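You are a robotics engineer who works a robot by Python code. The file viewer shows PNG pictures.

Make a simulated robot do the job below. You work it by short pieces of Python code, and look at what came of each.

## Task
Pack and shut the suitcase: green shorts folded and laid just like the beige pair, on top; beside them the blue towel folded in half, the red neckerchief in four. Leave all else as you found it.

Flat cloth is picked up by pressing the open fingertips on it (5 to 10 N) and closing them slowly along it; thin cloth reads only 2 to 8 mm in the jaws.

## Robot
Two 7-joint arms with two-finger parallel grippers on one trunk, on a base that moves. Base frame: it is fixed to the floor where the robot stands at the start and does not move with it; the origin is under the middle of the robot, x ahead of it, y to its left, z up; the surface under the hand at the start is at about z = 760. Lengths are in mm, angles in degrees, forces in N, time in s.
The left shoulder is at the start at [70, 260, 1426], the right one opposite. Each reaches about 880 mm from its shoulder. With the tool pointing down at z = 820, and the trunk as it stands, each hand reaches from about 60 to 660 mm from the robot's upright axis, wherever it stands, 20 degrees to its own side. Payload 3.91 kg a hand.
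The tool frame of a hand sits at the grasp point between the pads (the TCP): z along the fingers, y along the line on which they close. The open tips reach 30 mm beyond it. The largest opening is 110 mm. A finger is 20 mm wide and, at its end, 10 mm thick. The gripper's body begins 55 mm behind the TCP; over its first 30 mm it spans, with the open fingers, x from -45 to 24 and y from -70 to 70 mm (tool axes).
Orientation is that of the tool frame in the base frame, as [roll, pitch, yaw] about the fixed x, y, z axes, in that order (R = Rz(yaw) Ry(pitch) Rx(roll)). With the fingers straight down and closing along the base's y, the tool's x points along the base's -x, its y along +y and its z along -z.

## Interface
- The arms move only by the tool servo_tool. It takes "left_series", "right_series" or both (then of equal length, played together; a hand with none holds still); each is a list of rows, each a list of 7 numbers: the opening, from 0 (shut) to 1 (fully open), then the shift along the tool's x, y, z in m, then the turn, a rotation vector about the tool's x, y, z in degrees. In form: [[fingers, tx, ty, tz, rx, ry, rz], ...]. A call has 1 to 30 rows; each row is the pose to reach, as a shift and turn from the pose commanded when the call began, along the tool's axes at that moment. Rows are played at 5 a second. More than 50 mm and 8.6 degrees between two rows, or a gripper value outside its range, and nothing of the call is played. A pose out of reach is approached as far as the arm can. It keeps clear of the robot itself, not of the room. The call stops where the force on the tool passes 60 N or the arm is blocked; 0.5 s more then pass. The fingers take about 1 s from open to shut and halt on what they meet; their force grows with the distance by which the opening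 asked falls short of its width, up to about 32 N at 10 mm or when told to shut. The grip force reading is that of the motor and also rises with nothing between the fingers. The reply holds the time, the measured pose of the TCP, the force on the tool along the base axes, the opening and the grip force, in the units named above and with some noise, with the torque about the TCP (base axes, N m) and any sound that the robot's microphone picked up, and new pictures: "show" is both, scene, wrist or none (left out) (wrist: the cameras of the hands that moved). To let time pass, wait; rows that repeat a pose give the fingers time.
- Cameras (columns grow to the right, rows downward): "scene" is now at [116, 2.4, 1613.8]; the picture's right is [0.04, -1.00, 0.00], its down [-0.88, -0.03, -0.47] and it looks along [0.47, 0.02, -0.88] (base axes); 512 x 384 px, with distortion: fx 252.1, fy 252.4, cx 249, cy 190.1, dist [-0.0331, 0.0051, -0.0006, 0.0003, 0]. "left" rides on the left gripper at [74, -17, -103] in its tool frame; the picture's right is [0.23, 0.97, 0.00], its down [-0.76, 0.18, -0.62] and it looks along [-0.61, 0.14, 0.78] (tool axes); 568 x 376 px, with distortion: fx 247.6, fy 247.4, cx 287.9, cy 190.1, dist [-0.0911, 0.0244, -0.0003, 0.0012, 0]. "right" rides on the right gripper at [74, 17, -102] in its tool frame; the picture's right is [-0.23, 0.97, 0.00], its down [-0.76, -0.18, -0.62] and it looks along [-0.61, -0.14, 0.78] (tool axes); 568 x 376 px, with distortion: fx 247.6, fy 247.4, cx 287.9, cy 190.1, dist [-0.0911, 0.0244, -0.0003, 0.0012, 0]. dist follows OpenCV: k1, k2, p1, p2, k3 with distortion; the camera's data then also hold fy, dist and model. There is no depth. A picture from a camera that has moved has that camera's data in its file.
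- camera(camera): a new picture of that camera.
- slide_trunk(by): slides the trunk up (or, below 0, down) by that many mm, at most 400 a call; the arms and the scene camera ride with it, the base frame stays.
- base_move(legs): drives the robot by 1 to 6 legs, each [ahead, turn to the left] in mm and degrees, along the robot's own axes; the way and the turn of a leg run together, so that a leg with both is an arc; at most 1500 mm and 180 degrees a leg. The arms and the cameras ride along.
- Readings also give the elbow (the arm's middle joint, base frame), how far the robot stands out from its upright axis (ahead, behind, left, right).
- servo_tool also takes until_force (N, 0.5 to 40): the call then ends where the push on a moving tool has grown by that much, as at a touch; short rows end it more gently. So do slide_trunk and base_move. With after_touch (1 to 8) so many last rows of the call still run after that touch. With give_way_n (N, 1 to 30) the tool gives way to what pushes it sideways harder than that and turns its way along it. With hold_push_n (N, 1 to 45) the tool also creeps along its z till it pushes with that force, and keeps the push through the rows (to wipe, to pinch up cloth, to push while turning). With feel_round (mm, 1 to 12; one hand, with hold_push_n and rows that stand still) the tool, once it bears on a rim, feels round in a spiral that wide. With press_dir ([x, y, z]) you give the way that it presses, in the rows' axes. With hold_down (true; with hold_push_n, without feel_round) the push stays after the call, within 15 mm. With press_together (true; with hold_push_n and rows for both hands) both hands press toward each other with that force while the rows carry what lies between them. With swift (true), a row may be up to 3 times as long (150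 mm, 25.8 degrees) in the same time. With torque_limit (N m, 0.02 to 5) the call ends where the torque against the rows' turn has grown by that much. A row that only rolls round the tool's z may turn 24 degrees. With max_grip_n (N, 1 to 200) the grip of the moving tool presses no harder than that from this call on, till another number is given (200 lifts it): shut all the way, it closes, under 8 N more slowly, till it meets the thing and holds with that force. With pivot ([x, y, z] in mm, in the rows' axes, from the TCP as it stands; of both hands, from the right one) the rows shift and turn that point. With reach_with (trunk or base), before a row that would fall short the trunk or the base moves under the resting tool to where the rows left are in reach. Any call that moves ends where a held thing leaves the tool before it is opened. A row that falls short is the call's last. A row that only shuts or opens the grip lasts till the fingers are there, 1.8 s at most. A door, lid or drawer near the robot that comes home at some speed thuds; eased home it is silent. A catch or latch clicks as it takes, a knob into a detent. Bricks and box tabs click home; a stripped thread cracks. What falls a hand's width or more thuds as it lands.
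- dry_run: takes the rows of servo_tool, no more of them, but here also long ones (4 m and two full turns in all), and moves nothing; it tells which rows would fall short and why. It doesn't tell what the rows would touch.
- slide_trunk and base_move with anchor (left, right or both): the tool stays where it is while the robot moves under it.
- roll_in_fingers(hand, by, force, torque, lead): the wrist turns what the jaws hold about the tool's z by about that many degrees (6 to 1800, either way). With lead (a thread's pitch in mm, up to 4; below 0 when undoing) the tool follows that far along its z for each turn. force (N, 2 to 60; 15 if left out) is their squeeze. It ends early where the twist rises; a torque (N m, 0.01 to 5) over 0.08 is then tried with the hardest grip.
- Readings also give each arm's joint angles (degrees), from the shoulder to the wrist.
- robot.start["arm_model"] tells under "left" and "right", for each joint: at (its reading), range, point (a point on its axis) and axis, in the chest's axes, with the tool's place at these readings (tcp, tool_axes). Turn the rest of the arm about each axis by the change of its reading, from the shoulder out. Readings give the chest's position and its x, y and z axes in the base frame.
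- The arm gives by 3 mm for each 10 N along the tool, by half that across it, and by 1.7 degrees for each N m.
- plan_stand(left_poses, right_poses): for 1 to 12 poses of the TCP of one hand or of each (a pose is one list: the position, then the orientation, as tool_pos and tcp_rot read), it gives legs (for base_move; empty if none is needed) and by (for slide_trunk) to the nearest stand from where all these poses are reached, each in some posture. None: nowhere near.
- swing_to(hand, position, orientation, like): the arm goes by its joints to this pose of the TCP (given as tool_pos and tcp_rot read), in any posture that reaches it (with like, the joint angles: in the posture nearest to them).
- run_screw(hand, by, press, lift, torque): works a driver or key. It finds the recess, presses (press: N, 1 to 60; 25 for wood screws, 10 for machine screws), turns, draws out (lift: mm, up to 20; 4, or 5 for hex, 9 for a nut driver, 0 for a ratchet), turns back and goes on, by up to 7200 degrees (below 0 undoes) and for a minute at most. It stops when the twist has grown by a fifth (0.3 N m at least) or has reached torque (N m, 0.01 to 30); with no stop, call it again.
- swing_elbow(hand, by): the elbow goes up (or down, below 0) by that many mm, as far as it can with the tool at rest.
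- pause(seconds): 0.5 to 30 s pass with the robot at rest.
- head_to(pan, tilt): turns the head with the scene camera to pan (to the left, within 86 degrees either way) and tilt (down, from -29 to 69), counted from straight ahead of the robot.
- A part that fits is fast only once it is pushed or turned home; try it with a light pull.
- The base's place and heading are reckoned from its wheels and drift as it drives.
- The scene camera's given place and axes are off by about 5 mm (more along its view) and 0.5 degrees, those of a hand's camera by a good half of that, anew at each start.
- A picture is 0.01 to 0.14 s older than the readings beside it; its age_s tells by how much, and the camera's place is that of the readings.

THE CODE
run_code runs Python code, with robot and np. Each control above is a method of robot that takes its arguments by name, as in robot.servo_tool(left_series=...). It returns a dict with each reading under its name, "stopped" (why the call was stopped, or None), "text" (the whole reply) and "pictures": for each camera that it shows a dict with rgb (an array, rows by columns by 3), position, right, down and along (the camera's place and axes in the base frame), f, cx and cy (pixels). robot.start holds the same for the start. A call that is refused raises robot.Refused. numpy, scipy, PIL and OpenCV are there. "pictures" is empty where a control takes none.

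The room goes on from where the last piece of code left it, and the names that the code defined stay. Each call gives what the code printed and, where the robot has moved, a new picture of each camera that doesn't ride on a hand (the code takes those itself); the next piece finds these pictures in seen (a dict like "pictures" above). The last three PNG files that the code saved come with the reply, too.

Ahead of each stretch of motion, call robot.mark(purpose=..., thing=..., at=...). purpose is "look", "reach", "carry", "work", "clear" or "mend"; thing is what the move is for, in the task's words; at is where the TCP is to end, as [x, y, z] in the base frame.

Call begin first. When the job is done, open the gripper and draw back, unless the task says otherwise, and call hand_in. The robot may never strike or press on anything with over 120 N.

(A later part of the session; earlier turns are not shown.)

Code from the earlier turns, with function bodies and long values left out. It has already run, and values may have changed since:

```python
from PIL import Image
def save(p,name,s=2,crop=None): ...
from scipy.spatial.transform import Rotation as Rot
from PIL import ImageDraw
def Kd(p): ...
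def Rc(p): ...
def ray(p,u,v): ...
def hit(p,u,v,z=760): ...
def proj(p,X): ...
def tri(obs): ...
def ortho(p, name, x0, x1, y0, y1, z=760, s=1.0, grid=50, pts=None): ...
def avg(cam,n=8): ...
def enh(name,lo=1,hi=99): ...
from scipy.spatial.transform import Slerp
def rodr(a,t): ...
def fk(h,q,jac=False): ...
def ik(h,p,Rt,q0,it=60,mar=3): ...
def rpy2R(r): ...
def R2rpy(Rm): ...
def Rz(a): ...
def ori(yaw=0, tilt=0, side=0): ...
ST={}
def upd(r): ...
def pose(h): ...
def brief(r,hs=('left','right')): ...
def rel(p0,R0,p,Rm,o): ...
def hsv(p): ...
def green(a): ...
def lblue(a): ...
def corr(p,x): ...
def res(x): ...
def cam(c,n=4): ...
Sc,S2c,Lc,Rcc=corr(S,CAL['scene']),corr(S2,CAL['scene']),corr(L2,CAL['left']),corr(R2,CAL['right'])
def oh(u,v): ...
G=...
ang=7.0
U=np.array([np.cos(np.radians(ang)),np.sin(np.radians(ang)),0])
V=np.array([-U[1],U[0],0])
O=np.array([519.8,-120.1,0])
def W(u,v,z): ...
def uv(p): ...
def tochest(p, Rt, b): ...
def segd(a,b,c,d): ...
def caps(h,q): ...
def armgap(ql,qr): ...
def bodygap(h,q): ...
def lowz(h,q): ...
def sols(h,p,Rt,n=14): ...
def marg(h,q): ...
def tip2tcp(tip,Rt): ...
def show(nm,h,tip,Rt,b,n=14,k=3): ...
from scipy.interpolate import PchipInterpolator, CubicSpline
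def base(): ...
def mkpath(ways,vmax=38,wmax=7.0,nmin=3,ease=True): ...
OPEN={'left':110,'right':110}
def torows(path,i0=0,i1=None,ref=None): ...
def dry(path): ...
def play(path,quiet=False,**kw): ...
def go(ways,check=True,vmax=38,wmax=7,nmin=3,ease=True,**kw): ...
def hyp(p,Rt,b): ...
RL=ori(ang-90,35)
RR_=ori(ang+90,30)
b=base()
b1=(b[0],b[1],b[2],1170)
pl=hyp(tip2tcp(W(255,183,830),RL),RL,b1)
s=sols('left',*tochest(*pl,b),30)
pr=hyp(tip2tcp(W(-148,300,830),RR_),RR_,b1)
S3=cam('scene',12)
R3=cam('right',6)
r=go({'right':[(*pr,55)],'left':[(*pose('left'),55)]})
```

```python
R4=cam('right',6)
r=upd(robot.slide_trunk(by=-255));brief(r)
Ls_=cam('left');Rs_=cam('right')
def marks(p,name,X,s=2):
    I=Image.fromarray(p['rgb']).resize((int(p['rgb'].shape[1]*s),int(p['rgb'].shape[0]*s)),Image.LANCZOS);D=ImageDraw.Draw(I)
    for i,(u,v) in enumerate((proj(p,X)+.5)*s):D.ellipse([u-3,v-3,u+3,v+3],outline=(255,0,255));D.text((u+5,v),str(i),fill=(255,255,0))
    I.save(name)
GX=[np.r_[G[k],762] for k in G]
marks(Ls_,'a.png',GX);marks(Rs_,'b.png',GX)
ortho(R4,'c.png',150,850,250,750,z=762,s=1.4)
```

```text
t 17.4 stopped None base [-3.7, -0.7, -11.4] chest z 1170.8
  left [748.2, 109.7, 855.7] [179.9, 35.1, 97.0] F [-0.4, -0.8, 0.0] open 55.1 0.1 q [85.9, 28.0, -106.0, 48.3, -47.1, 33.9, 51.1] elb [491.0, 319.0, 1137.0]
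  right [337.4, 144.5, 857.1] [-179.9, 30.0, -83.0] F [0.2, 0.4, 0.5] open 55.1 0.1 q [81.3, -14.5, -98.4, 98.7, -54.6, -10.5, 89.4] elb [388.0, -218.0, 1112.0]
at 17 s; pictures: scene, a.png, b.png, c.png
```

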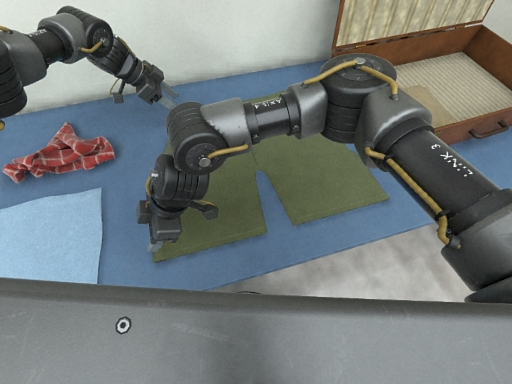

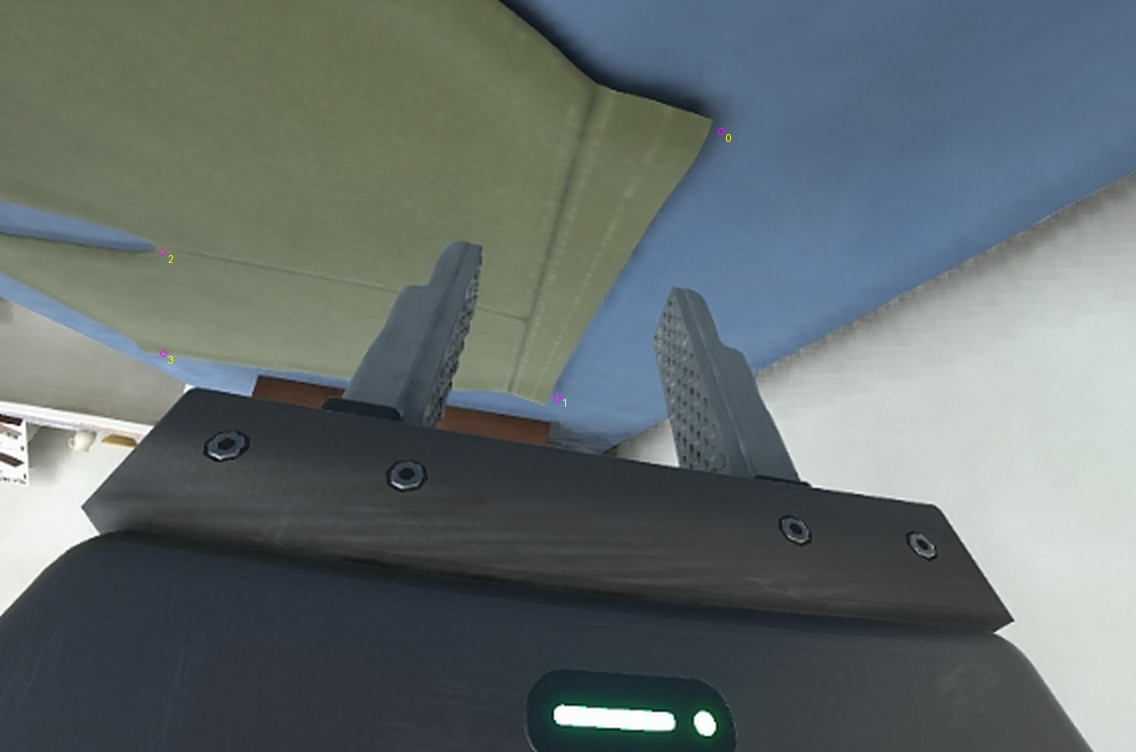

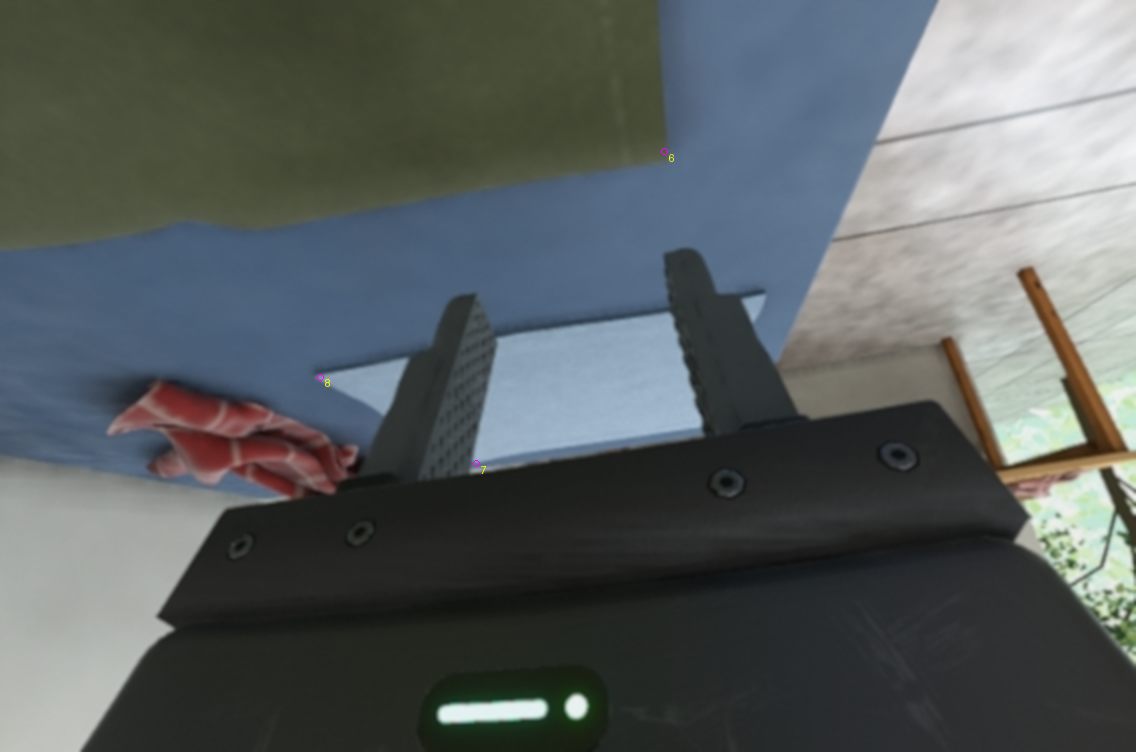

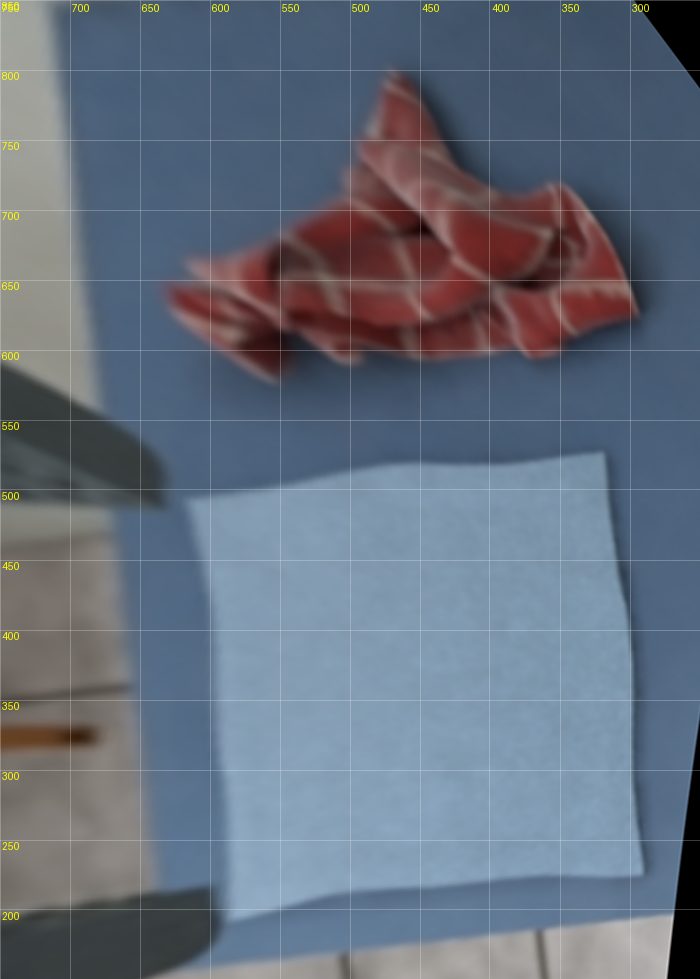

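```python
def px(a,b,s=2): return (a+.5)/s-.5,(b+.5)/s-.5
X,e=tri([(Ls_,*px(711,120)),(S3,*px(479,396,2.5))]);print(X,uv(X),e)
X,e=tri([(Rs_,*px(667,160)),(S3,*px(447,705,2.5))]);print(X,uv(X),e)
def pinch(h,w0,shift=np.zeros(3),push=7,nstill=5,nclose=8,**kw):
    p0,R0=pose(h);rows=[rel(p0,R0,p0,R0,w0/110)]*nstill
    for i in range(1,nclose+1):
        f=i/nclose;rows.append(rel(p0,R0,p0+np.array(shift)*f,R0,w0*(1-f)/110))
    rows+=[rows[-1]]*2
    r=upd(robot.servo_tool(**{h+'_series':rows},hold_push_n=push,press_dir=[float(x) for x in R0.T@[0,0,-1]],**kw));OPEN[h]=0;brief(r,(h,));return r
robot.mark(purpose='reach',thing='green shorts (left waist and hem corners)',at=list(map(float,tip2tcp(W(252,176,766),RL))))
r=go({'left':[(tip2tcp(W(252,176,776),RL),RL,50)],'right':[(tip2tcp(W(-148,305,776),RR_),RR_,50)]},vmax=20)
A0=cam('left',2)
robot.mark(purpose='work',thing='green shorts (pinch the waist corner)',at=list(map(float,tip2tcp(W(230,176,766),RL))))
r=pinch('left',50,-U*22)
save(A0,'a.png');save(cam('left'),'b.png');save(cam('right'),'c.png')
```

```text
[785.70334535 108.70017998 761.33272706] [291.80506984 194.68927203] [1.801702124178879, 1.8017021241785085]
[295.92028369 171.14463784 765.07492521] [-186.71715807  316.3578185 ] [0.44719516169907914, 0.44719516169922785]
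t 18.9 stopped None base [-3.7, -0.7, -11.4] chest z 1170.8
  left [746.7, 102.6, 800.2] [-179.9, 34.9, 97.1] F [-0.7, -0.5, 0.3] open 49.0 0.1 q [80.2, 24.1, -107.1, 40.9, -43.2, 35.4, 49.0] elb [491.0, 294.0, 1101.0]
  right [337.9, 150.3, 801.2] [180.0, 30.0, -83.0] F [0.1, 0.1, 0.4] open 49.0 0.1 q [75.0, -15.3, -103.3, 92.8, -50.6, -12.9, 82.3] elb [378.0, -212.0, 1071.0]
  # left joints allow a turn about the tool's z of: [260.0, -150.0]
  # right joints allow a turn about the tool's z of: [100.0, -270.0]
  rows 4 err {'left': [0.3, 0.2, -0.4], 'right': [0.3, 0.6, -0.8]}
t 22.1 stopped None base [-3.7, -0.7, -11.4] chest z 1170.8
  left [726.3, 99.2, 792.8] [180.0, 35.4, 97.0] F [1.4, -0.7, 6.9] open 10.4 30.4 q [78.7, 28.4, -102.9, 50.5, -43.0, 28.6, 50.3] elb [484.0, 322.0, 1096.0]
  # left joints allow a turn about the tool's z of: [260.0, -170.0]
at 22 s; pictures: scene, a.png, b.png, c.png
```

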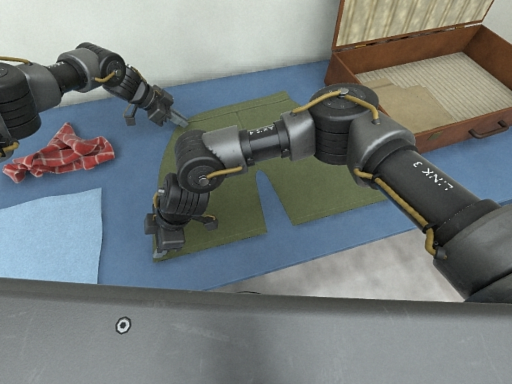

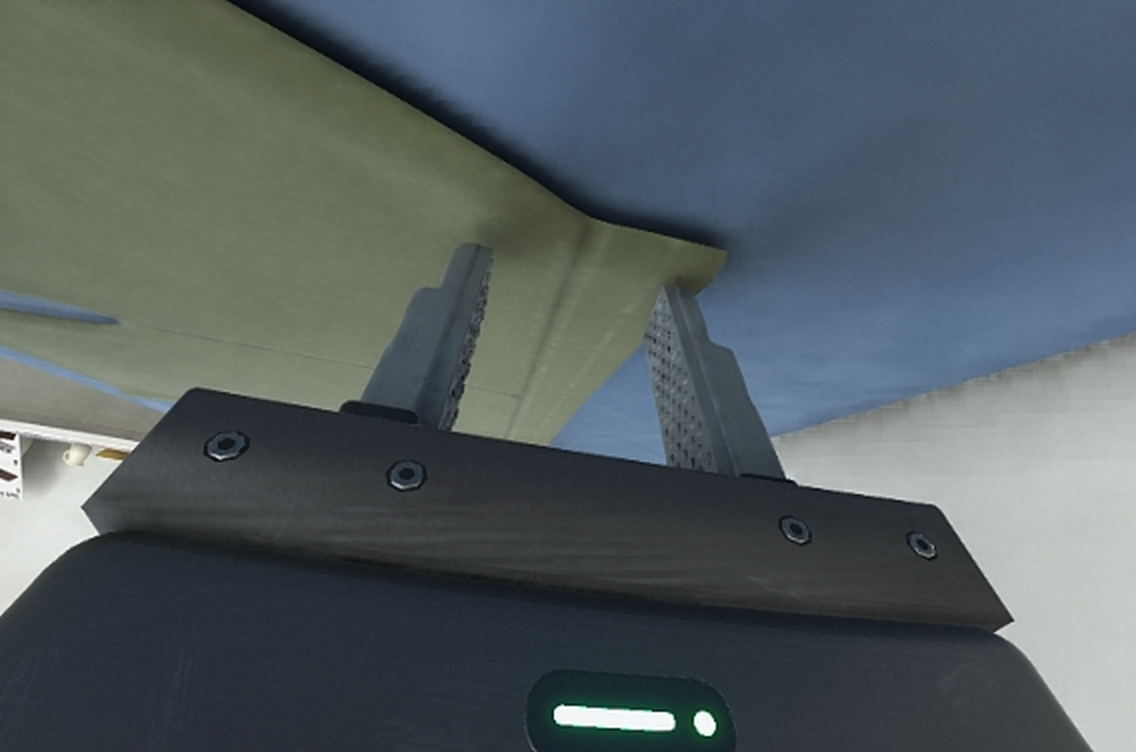

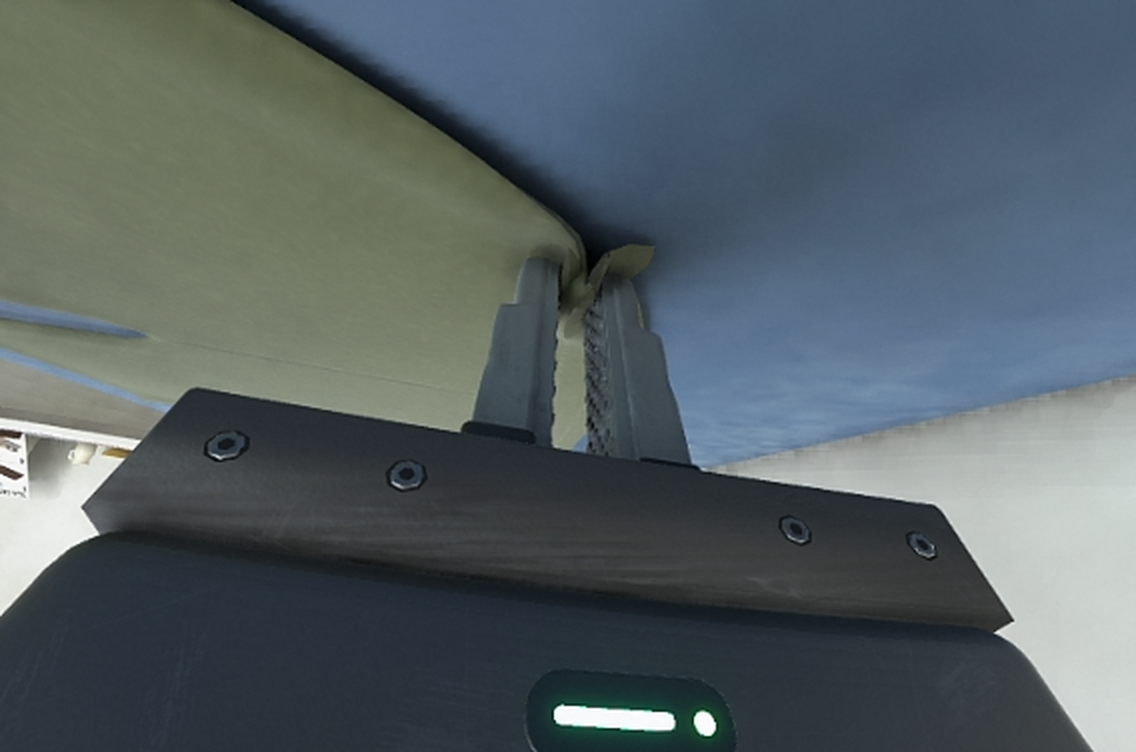

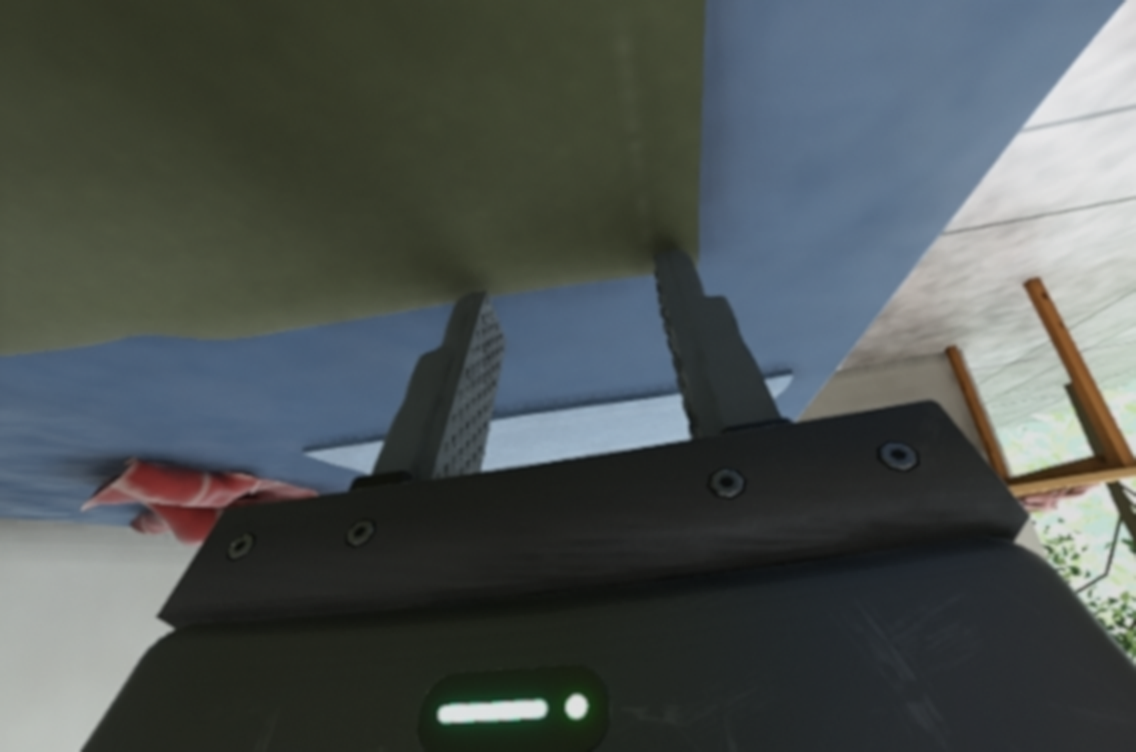

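```python
robot.mark(purpose='work',thing='green shorts (pinch the hem corner)',at=list(map(float,tip2tcp(W(-126,305,766),RR_))))
r=pinch('right',50,U*22)
def tip(h): p,Rm=pose(h);return p+Rm[:,2]*30
def uvz(p): return np.r_[uv(p),p[2]].round(1)
print(uvz(tip('left')),uvz(tip('right')))
save(cam('right'),'c.png')
def arcway(h,th,Rm,k=0.85):
    u0,v0=G0[h];t=np.radians(th);return (tip2tcp(W(u0,v0*np.cos(t),768+v0*k*np.sin(t)),Rm),Rm,0)
G0={h:uv(tip(h)) for h in('left','right')}
for thm in (60,75,90):
    ths=np.linspace(0,thm,5)[1:]
    ways={'left':[arcway('left',t,ori(ang-90,35)) for t in ths],'right':[arcway('right',t,ori(ang+90,30+t/12)) for t in ths]}
    print(thm,dry(mkpath(ways,vmax=25)))
```

```text
t 25.3 stopped None base [-3.7, -0.7, -11.4] chest z 1170.8
  right [357.9, 153.0, 793.4] [179.7, 30.5, -82.9] F [-1.5, 0.1, 6.9] open 3.6 24.5 q [74.3, -15.5, -103.5, 87.4, -49.4, -9.6, 78.0] elb [377.0, -211.0, 1068.0]
  # right joints allow a turn about the tool's z of: [110.0, -260.0]
[231.  175.4 768.4] [-127.6  306.   767.6]
60 every row is in reach
75 every row is in reach
90 every row is in reach
at 25 s; pictures: scene, c.png
```

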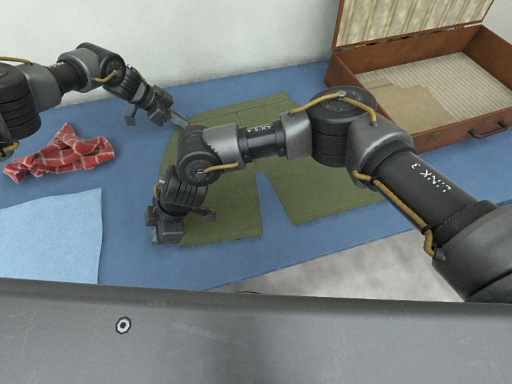

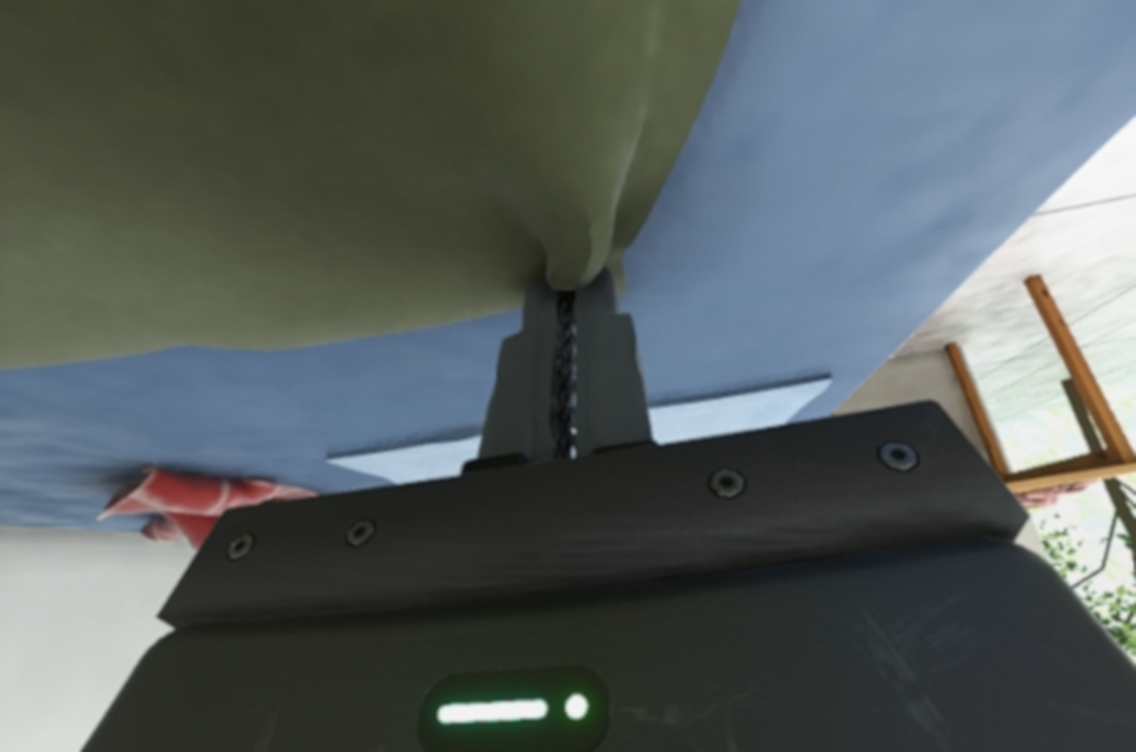

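```python
ths=np.linspace(0,88,7)[1:]
ways={'left':[arcway('left',t,ori(ang-90,35)) for t in ths],'right':[arcway('right',t,ori(ang+90,30+t/12)) for t in ths]}
def track(h,seq,q=None):
    q=np.array(ST[h+'_joint angles']) if q is None else q;o=[]
    for p,Rm,b in seq:
        q,e=ik(h,*tochest(p,Rm,b),q);o.append((q.copy(),e))
    return o
b=base()
for h in ways:
    seq=[(p,Rm,b) for p,Rm,_ in ways[h]]+[(ways[h][-1][0],ways[h][-1][1],(b[0],b[1],a,b[3])) for a in(-20,-30,-40,-47)]
    o=track(h,seq);print(h,[round(e,1) for q,e in o],o[-1][0].round(),bodygap(h,o[-1][0]))
robot.mark(purpose='work',thing='green shorts (fold leg on leg)',at=list(map(float,ways['right'][-1][0])))
r=go(ways,vmax=25)
save(cam('scene'),'a.png',2.5);save(cam('left'),'b.png');save(cam('right'),'c.png')
```

```text
left [0.0, 0.0, 0.0, 0.1, 0.1, 0.0, 0.2, 0.0, 0.0, 0.2] [ 85.  74. -85.  91. -57.  10.  73.] 379.39289779484255
right [0.1, 0.1, 0.1, 0.1, 0.1, 0.1, 0.1, 0.2, 0.2, 0.1] [104. -13. -89.  76. -63.  42.  49.] 208.85705333522975
t 30.0 stopped None base [-3.7, -0.7, -11.4] chest z 1170.9
  left [745.7, -69.9, 936.4] [-180.0, 34.7, 97.0] F [-0.2, -0.3, -0.2] open 10.4 30.2 q [91.9, 6.5, -103.3, 35.0, -53.7, 32.9, 59.5] elb [495.0, 176.0, 1176.0]
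  right [393.8, -141.9, 1051.9] [180.0, 36.6, -83.0] F [0.5, 0.4, 0.3] open 3.6 23.4 q [96.3, 32.6, -77.4, 120.4, -64.2, 22.9, 80.1] elb [305.0, -511.0, 1214.0]
  # left joints allow a turn about the tool's z of: [270.0, -130.0]
  # right joints allow a turn about the tool's z of: [90.0, -250.0]
  rows 21 err {'left': [-0.6, -1.1, -5.2], 'right': [-0.3, 1.2, 0.1]}
at 31 s; pictures: scene, a.png, b.png, c.png
```

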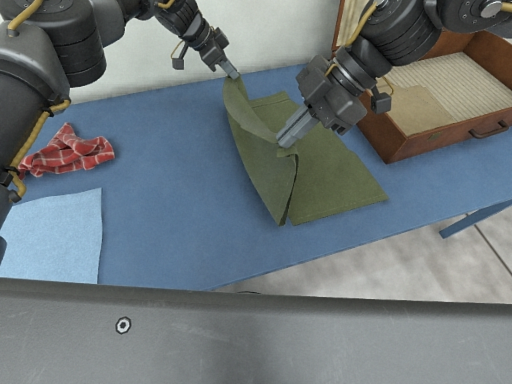

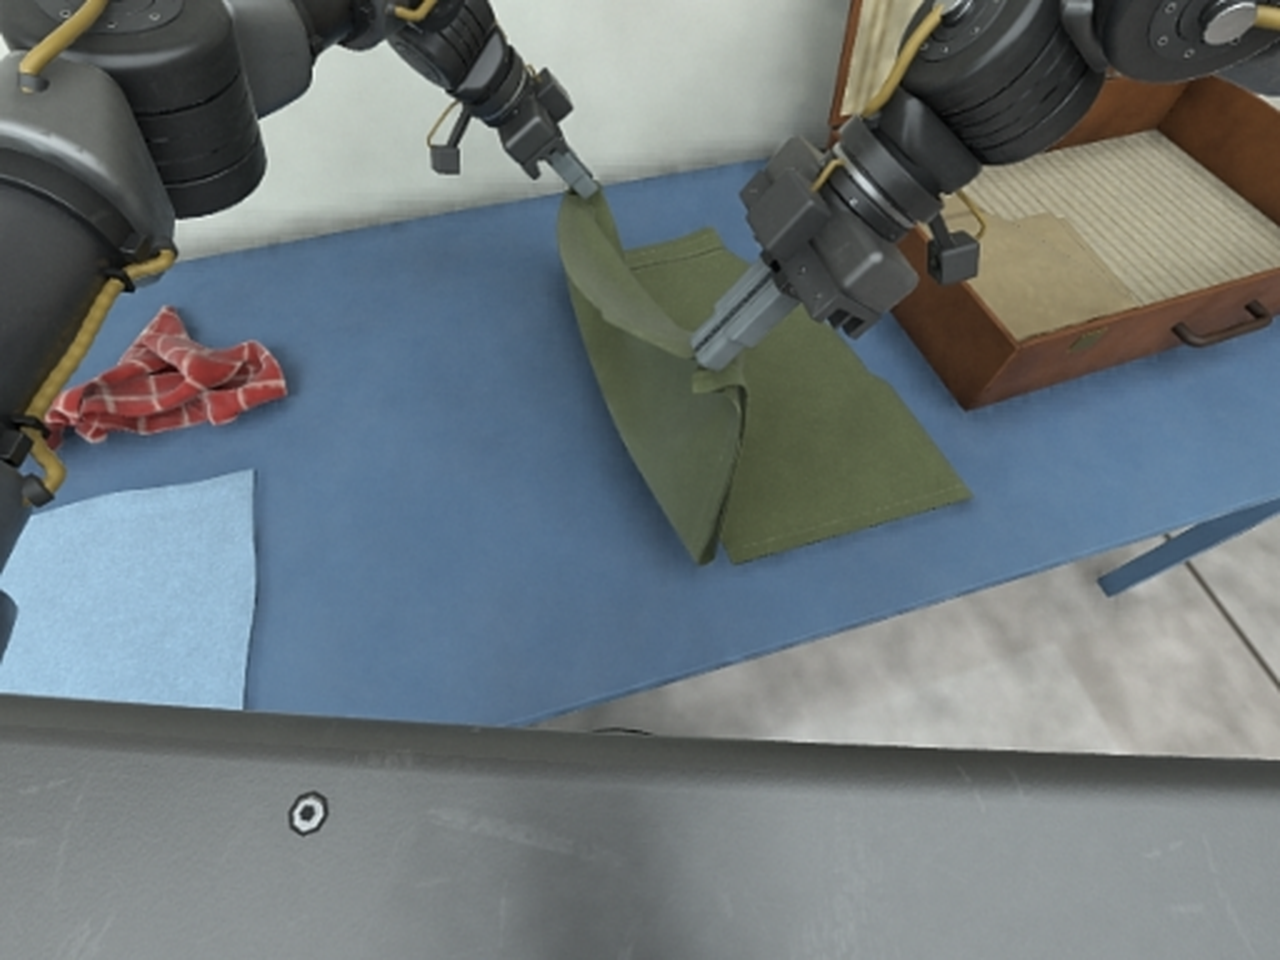

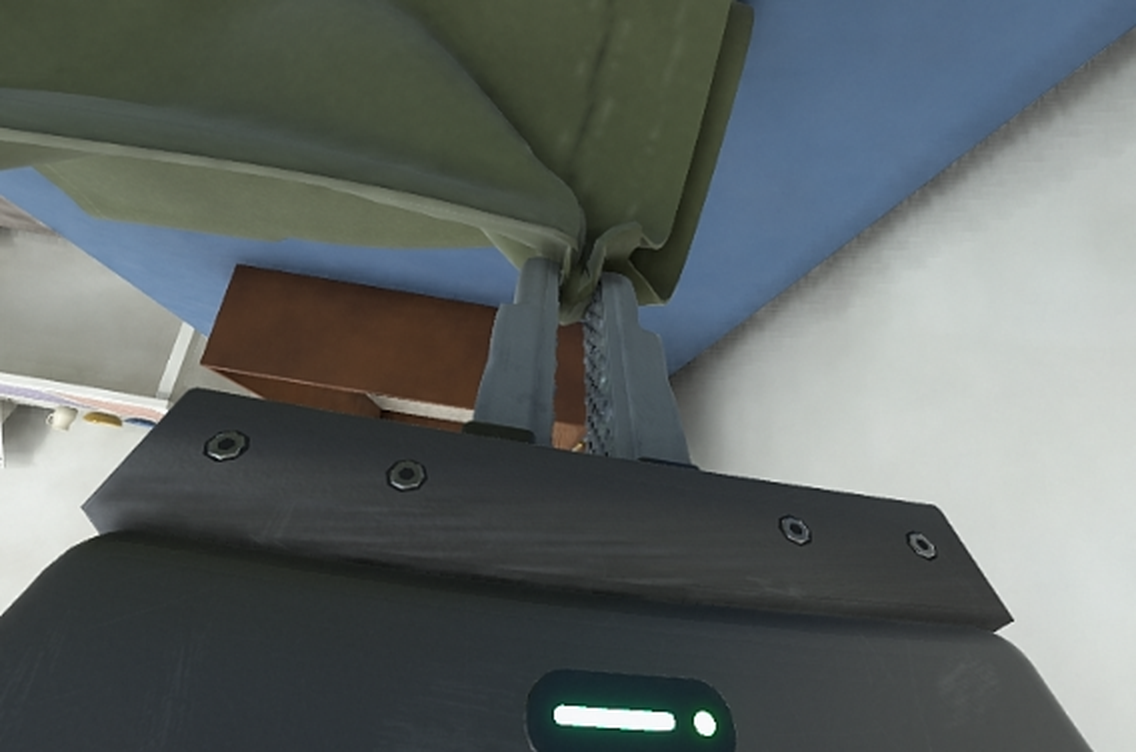

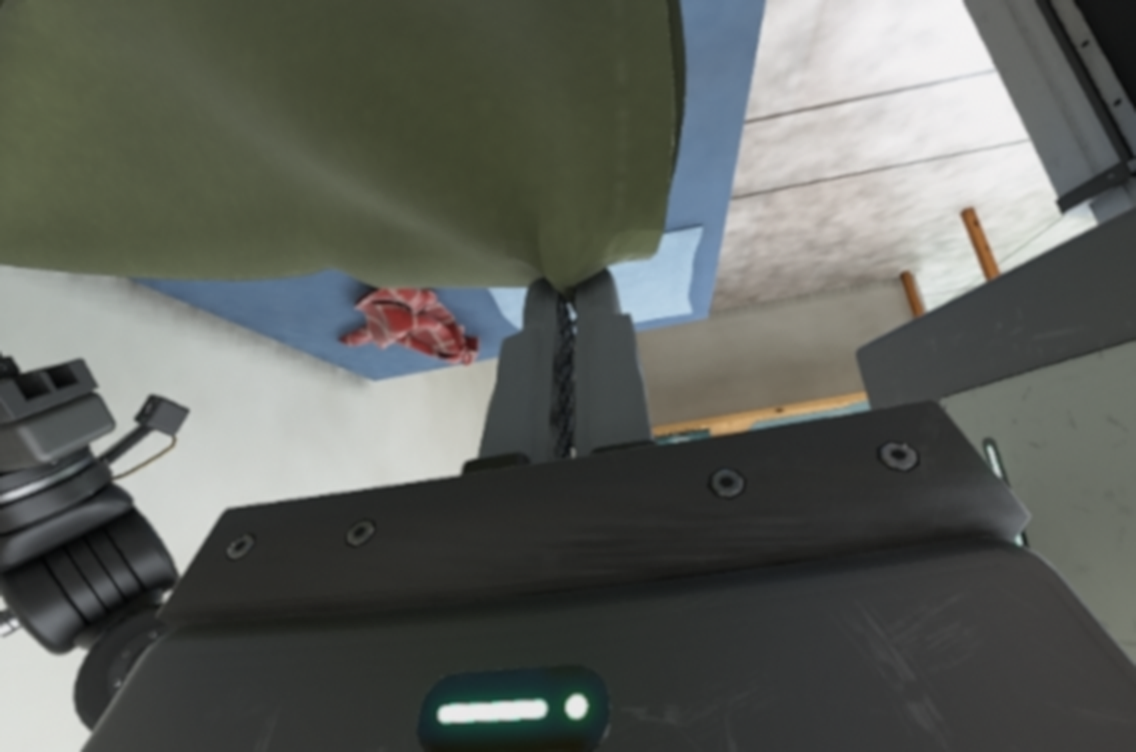

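```python
# suitcase geometry
cb=hit(S3,*px(889,507,2.5),760);print('FL bottom',cb,uvz(cb))
cb2=hit(S3,*px(775,322,2.5),760);print('BL bottom',cb2,uvz(cb2))
print('FL top',tri([(Sc,*px(1207,603,3)),(Rcc,*px(82,190))]))
def handpts(h,p,Rm):
    pts=[(x,y,z) for x in(-10,10) for y in(-20,20) for z in(30,0,-30)]+[(x,y,z) for x in(-45,24) for y in(-70,0,70) for z in(-55,-85,-110)]
    s=1 if h=='right' else -1
    pts+=[(74+a,17*s+b_,-102+c) for a in(-22,22) for b_ in(-22,22) for c in(-25,15)]+[(45*np.cos(a),45*np.sin(a),z) for a in np.arange(0,6.28,.8) for z in(-130,-170,-210)]
    return p+np.array(pts,float)@Rm.T
ca=np.degrees(np.arctan2(*(cb2-cb)[1::-1]));print('case angle',ca,np.linalg.norm(cb2-cb))
CU=np.array([np.cos(np.radians(ca)),np.sin(np.radians(ca)),0]);CV=np.array([-CU[1],CU[0],0])
def casegap(h,p,Rm):
    X=handpts(h,p,Rm)-cb;c=np.stack([X@CU,-X@CV,X[:,2]],1)
    d=np.maximum(np.maximum(-c,c-[400,660,125]),0);return round(np.linalg.norm(d,axis=1).min()),round(handpts(h,p,Rm)[12:,2].min())
b=base()
for psi in (-44,-48,-52):
    bb=(b[0],b[1],psi,b[3]);print(psi)
    for h,cands in (('left',[(W(231,-178,782),ori(ang-90,t)) for t in(20,10,0,-10)]),('right',[(W(-128,-303,782),ori(ang+90+y,t)) for y,t in((0,30),(-25,35),(-30,45),(-40,45))])):
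        for tp,Rm in cands:
            p=tip2tcp(tp,Rm);p0,R0=pose(h);sl=Slerp([0,1],Rot.from_matrix([R0,Rm]))
            seq=[(p0,R0,(b[0],b[1],a,b[3])) for a in np.linspace(b[2],psi,4)]+[(p0+(p-p0)*f,sl(f).as_matrix(),bb) for f in np.linspace(0,1,5)]
            q,e=track(h,seq)[-1];print('  ',h,round(e,1),q.round(),casegap(h,p,Rm))
```

```text
FL bottom [ 484.25730377 -500.79473448  760.        ] [ -81.7 -373.5  760. ]
BL bottom [ 877.49479268 -431.20714001  760.        ] [ 317.1 -352.4  760. ]
FL top (array([ 482.54676389, -495.5367241 ,  874.63385588]), [1.0869106447368564, 1.086910644736887])
case angle 10.035212616600376 399.34716224380605
-44
   left 0.4 [  81.   19. -102.   21.  -59.   22.   60.] (162, 854)
   left 3.4 [  85.   11. -144.   20.  -42.   48.   89.] (145, 862)
   left 35.8 [  89.   11. -144.   32.  -45.   43.   93.] (130, 867)
   left 70.3 [  86.    5. -144.   19.  -58.   49.   84.] (110, 858)
   right 20.4 [  83.  -13. -144.   22.  -43.   75.   15.] (0, 835)
   right 0.2 [  83.   -1. -118.   35.  -53.   51.   25.] (13, 823)
   right 0.3 [  79.    3. -112.   35.  -49.   54.   27.] (11, 797)
   right 0.0 [ 77.  12. -99.  52. -48.  35.  37.] (12, 797)
-48
   left 0.1 [ 80.  32. -94.  38. -60.  11.  64.] (162, 854)
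   left 0.2 [  84.   16. -130.   17.  -56.   40.   73.] (145, 862)
   left 22.5 [  89.   16. -144.   32.  -48.   43.   91.] (130, 867)
   left 46.0 [  91.   14. -144.   35.  -53.   38.   90.] (110, 858)
   right 36.5 [  87.  -13. -144.   32.  -24.   70.   33.] (0, 835)
   right 0.1 [  81.  -12. -131.   22.  -45.   64.   29.] (13, 823)
   right 0.1 [  78.   -8. -123.   22.  -42.   66.   31.] (11, 797)
   right 0.1 [  78.    4. -103.   42.  -48.   42.   35.] (12, 797)
-52
   left 0.5 [ 79.  41. -91.  48. -60.   7.  67.] (162, 854)
   left 0.2 [  82.   26. -102.   21.  -69.   17.   59.] (145, 862)
   left 10.3 [  88.   20. -144.   30.  -51.   44.   87.] (130, 867)
   left 40.6 [  87.   15. -144.   25.  -61.   45.   82.] (110, 858)
   right 35.2 [  84.  -20. -144.   23.  -37.   69.   19.] (0, 835)
   right 0.3 [  78.  -18. -144.   13.  -24.   74.   48.] (13, 823)
   right 0.3 [  75.  -15. -136.   11.  -19.   77.   51.] (11, 797)
   right 0.2 [  78.   -5. -113.   33.  -41.   51.   39.] (12, 797)
at 31 s; pictures: none, as the robot has not moved
```

```python
r=upd(robot.base_move(legs=[[0,-35.5]],anchor='both'));brief(r);print(r['stands out'])
print(uvz(tip('left')),uvz(tip('right')))
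S4=cam('scene');save(S4,'a.png',2.5)
ortho(S4,'b.png',150,1050,-1000,300,z=762,s=1.0,pts=list(G.values())+[cb,cb2])
def half2(end=172,k=0.85):
    ths=np.linspace(88,end,7)[1:];f=(ths-88)/(180-88)
    return {'left':[arcway('left',t,ori(ang-90,35-22*min(1,1.2*a)),k) for t,a in zip(ths,f)],'right':[arcway('right',t,ori(ang+90-35*min(1,1.3*a),37+7*a),k) for t,a in zip(ths,f)]}
w=half2();print(dry(mkpath(w,vmax=25)));print([casegap('right',p,Rm) for p,Rm,_ in w['right']])
```

```text
t 37.6 stopped None base [-3.2, -0.1, -46.6] chest z 1168.2
  left [746.9, -62.1, 935.9] [-179.7, 34.5, 97.8] F [-0.1, -0.4, -0.1] open 10.4 30.4 q [88.4, 74.6, -90.0, 92.2, -55.4, 9.9, 74.7] elb [586.0, 278.0, 1165.0]
  right [395.7, -136.8, 1051.2] [179.9, 36.8, -82.5] F [0.8, 0.2, -0.6] open 3.6 23.3 q [104.1, -13.4, -88.4, 76.9, -63.4, 41.4, 49.7] elb [185.0, -403.0, 1257.0]
[590.0, 280.0, 680.0, 330.0]
[232.6  12.9 911.2] [-125.4   16.5 1027.2]
every row is in reach
[(243, 1055), (191, 1032), (149, 995), (90, 946), (42, 887), (15, 823)]
at 38 s; pictures: scene, a.png, b.png
```

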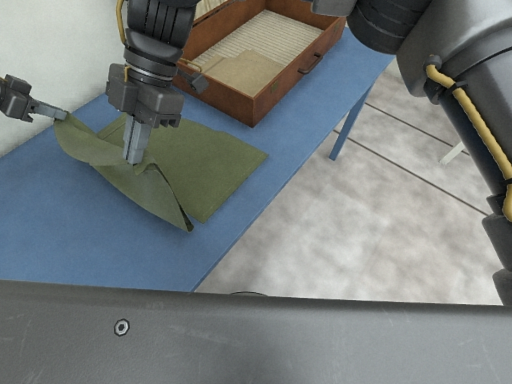

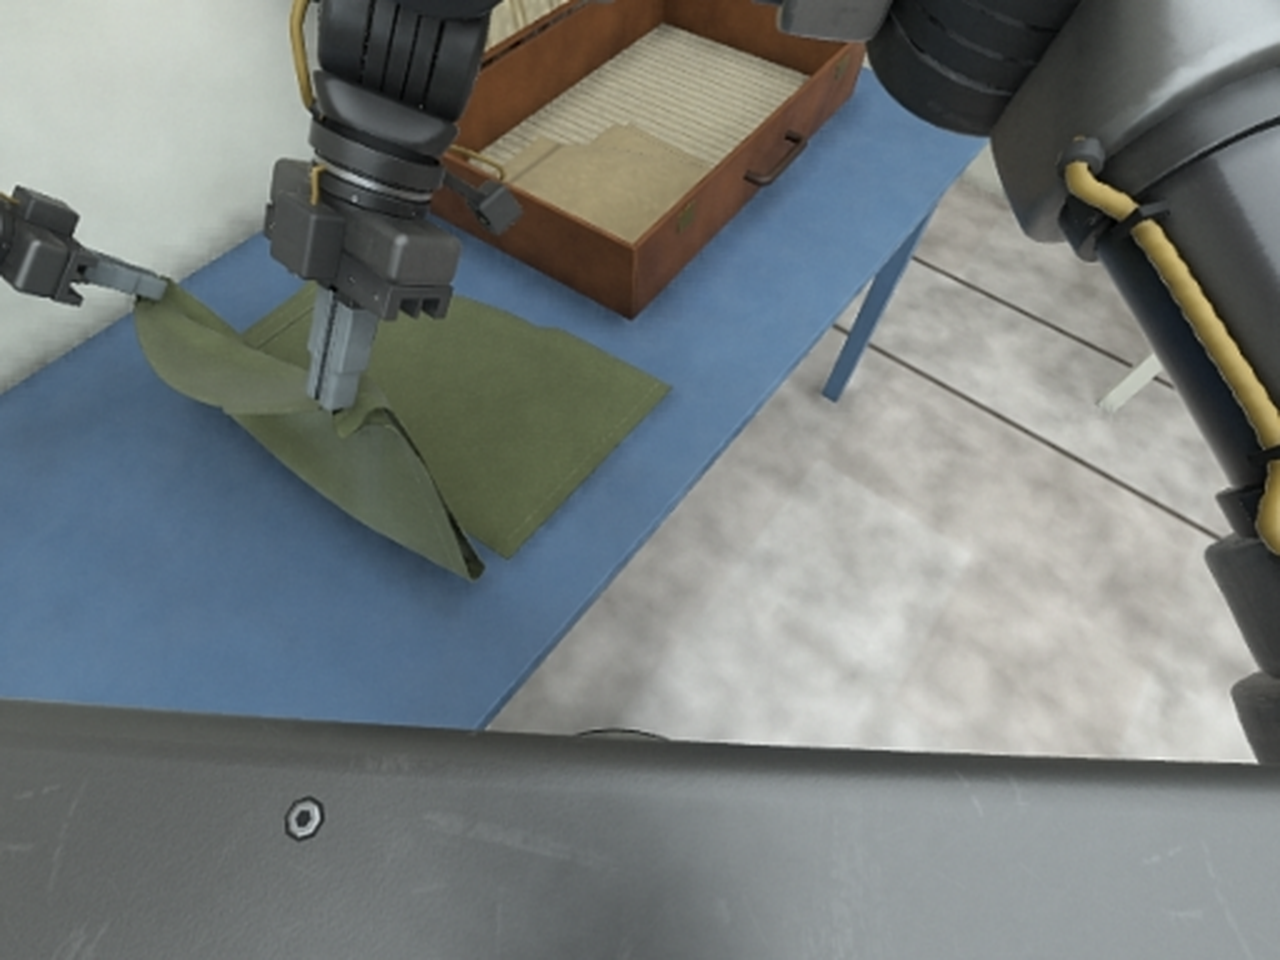

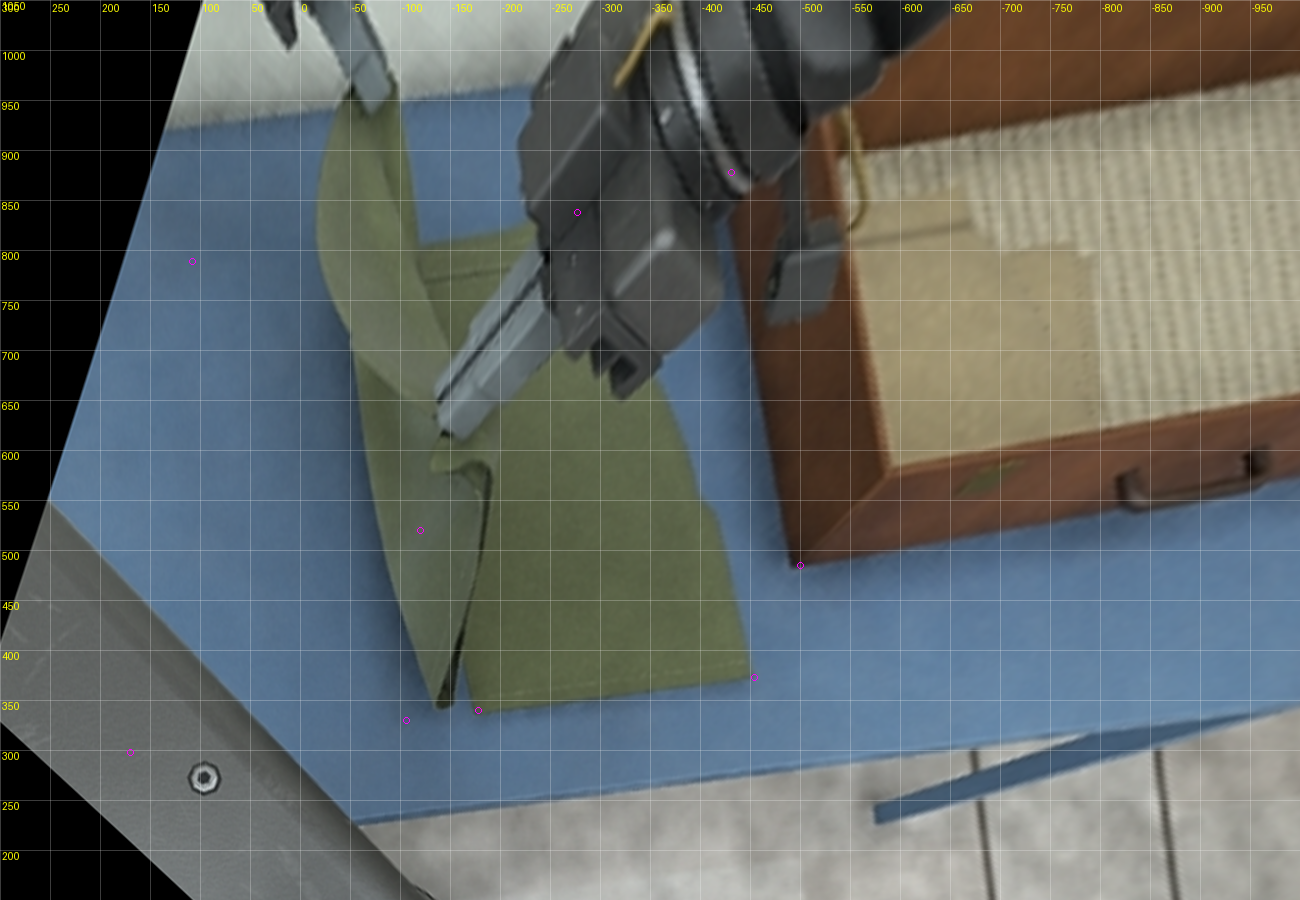

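```python
O=O+np.array([0,4,0]);cb=cb+[0,5,0]
def wy(h,v,z,Rm,u=None,o=0): return (tip2tcp(W(G0[h][0] if u is None else u,v,z),Rm),Rm,o)
w={'left':[wy('left',-40,900,ori(ang-90,15)),wy('left',-95,865,ori(ang-90,8)),wy('left',-135,812,ori(ang-90,8))],
   'right':[wy('right',-80,1005,ori(ang+80,55)),wy('right',-185,935,ori(ang+68,58)),wy('right',-255,835,ori(ang+58,55))]}
print([casegap('right',p,Rm) for p,Rm,_ in w['right']])
robot.mark(purpose='work',thing='green shorts (fold leg on leg)',at=list(map(float,w['right'][-1][0])))
r=go(w,vmax=25)
def ouv(p,name,u0,u1,v0,v1,z=765,s=1.5,pts=None,grid=50):
    # rectified in table coordinates
    q=dict(p);M=np.array([U,V,[0,0,1]]);q['position']=M@(np.array(p['position'])-O)
    for k in('right','down','along'):q[k]=M@np.array(p[k])
    return ortho(q,name,u0,u1,v0,v1,z,s,grid,pts)
S5=cam('scene');save(S5,'a.png',2.5);ouv(S5,'b.png',-280,420,-450,150);save(cam('left'),'c.png')
```

```text
[(187, 993), (110, 916), (32, 823)]
t 41.8 stopped None base [-3.2, -0.1, -46.6] chest z 1167.9
  left [764.9, -217.8, 841.4] [180.0, 8.1, 97.3] F [-0.5, -0.4, 0.0] open 10.4 29.5 q [89.3, 28.0, -111.7, 39.7, -67.0, 19.2, 70.4] elb [586.0, -20.0, 1152.0]
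  right [414.2, -406.4, 851.9] [179.8, 54.9, -114.9] F [1.4, 0.9, 0.3] open 3.4 23.3 q [78.0, 9.6, -96.0, 54.5, -50.1, 44.4, 33.2] elb [89.0, -520.0, 1086.0]
  # left joints allow a turn about the tool's z of: [270.0, -140.0]
  # right joints allow a turn about the tool's z of: [170.0, -260.0]
  rows 17 err {'left': [-0.1, -0.0, -0.3], 'right': [0.4, 0.6, -0.3]}
at 42 s; pictures: scene, a.png, b.png, c.png
```

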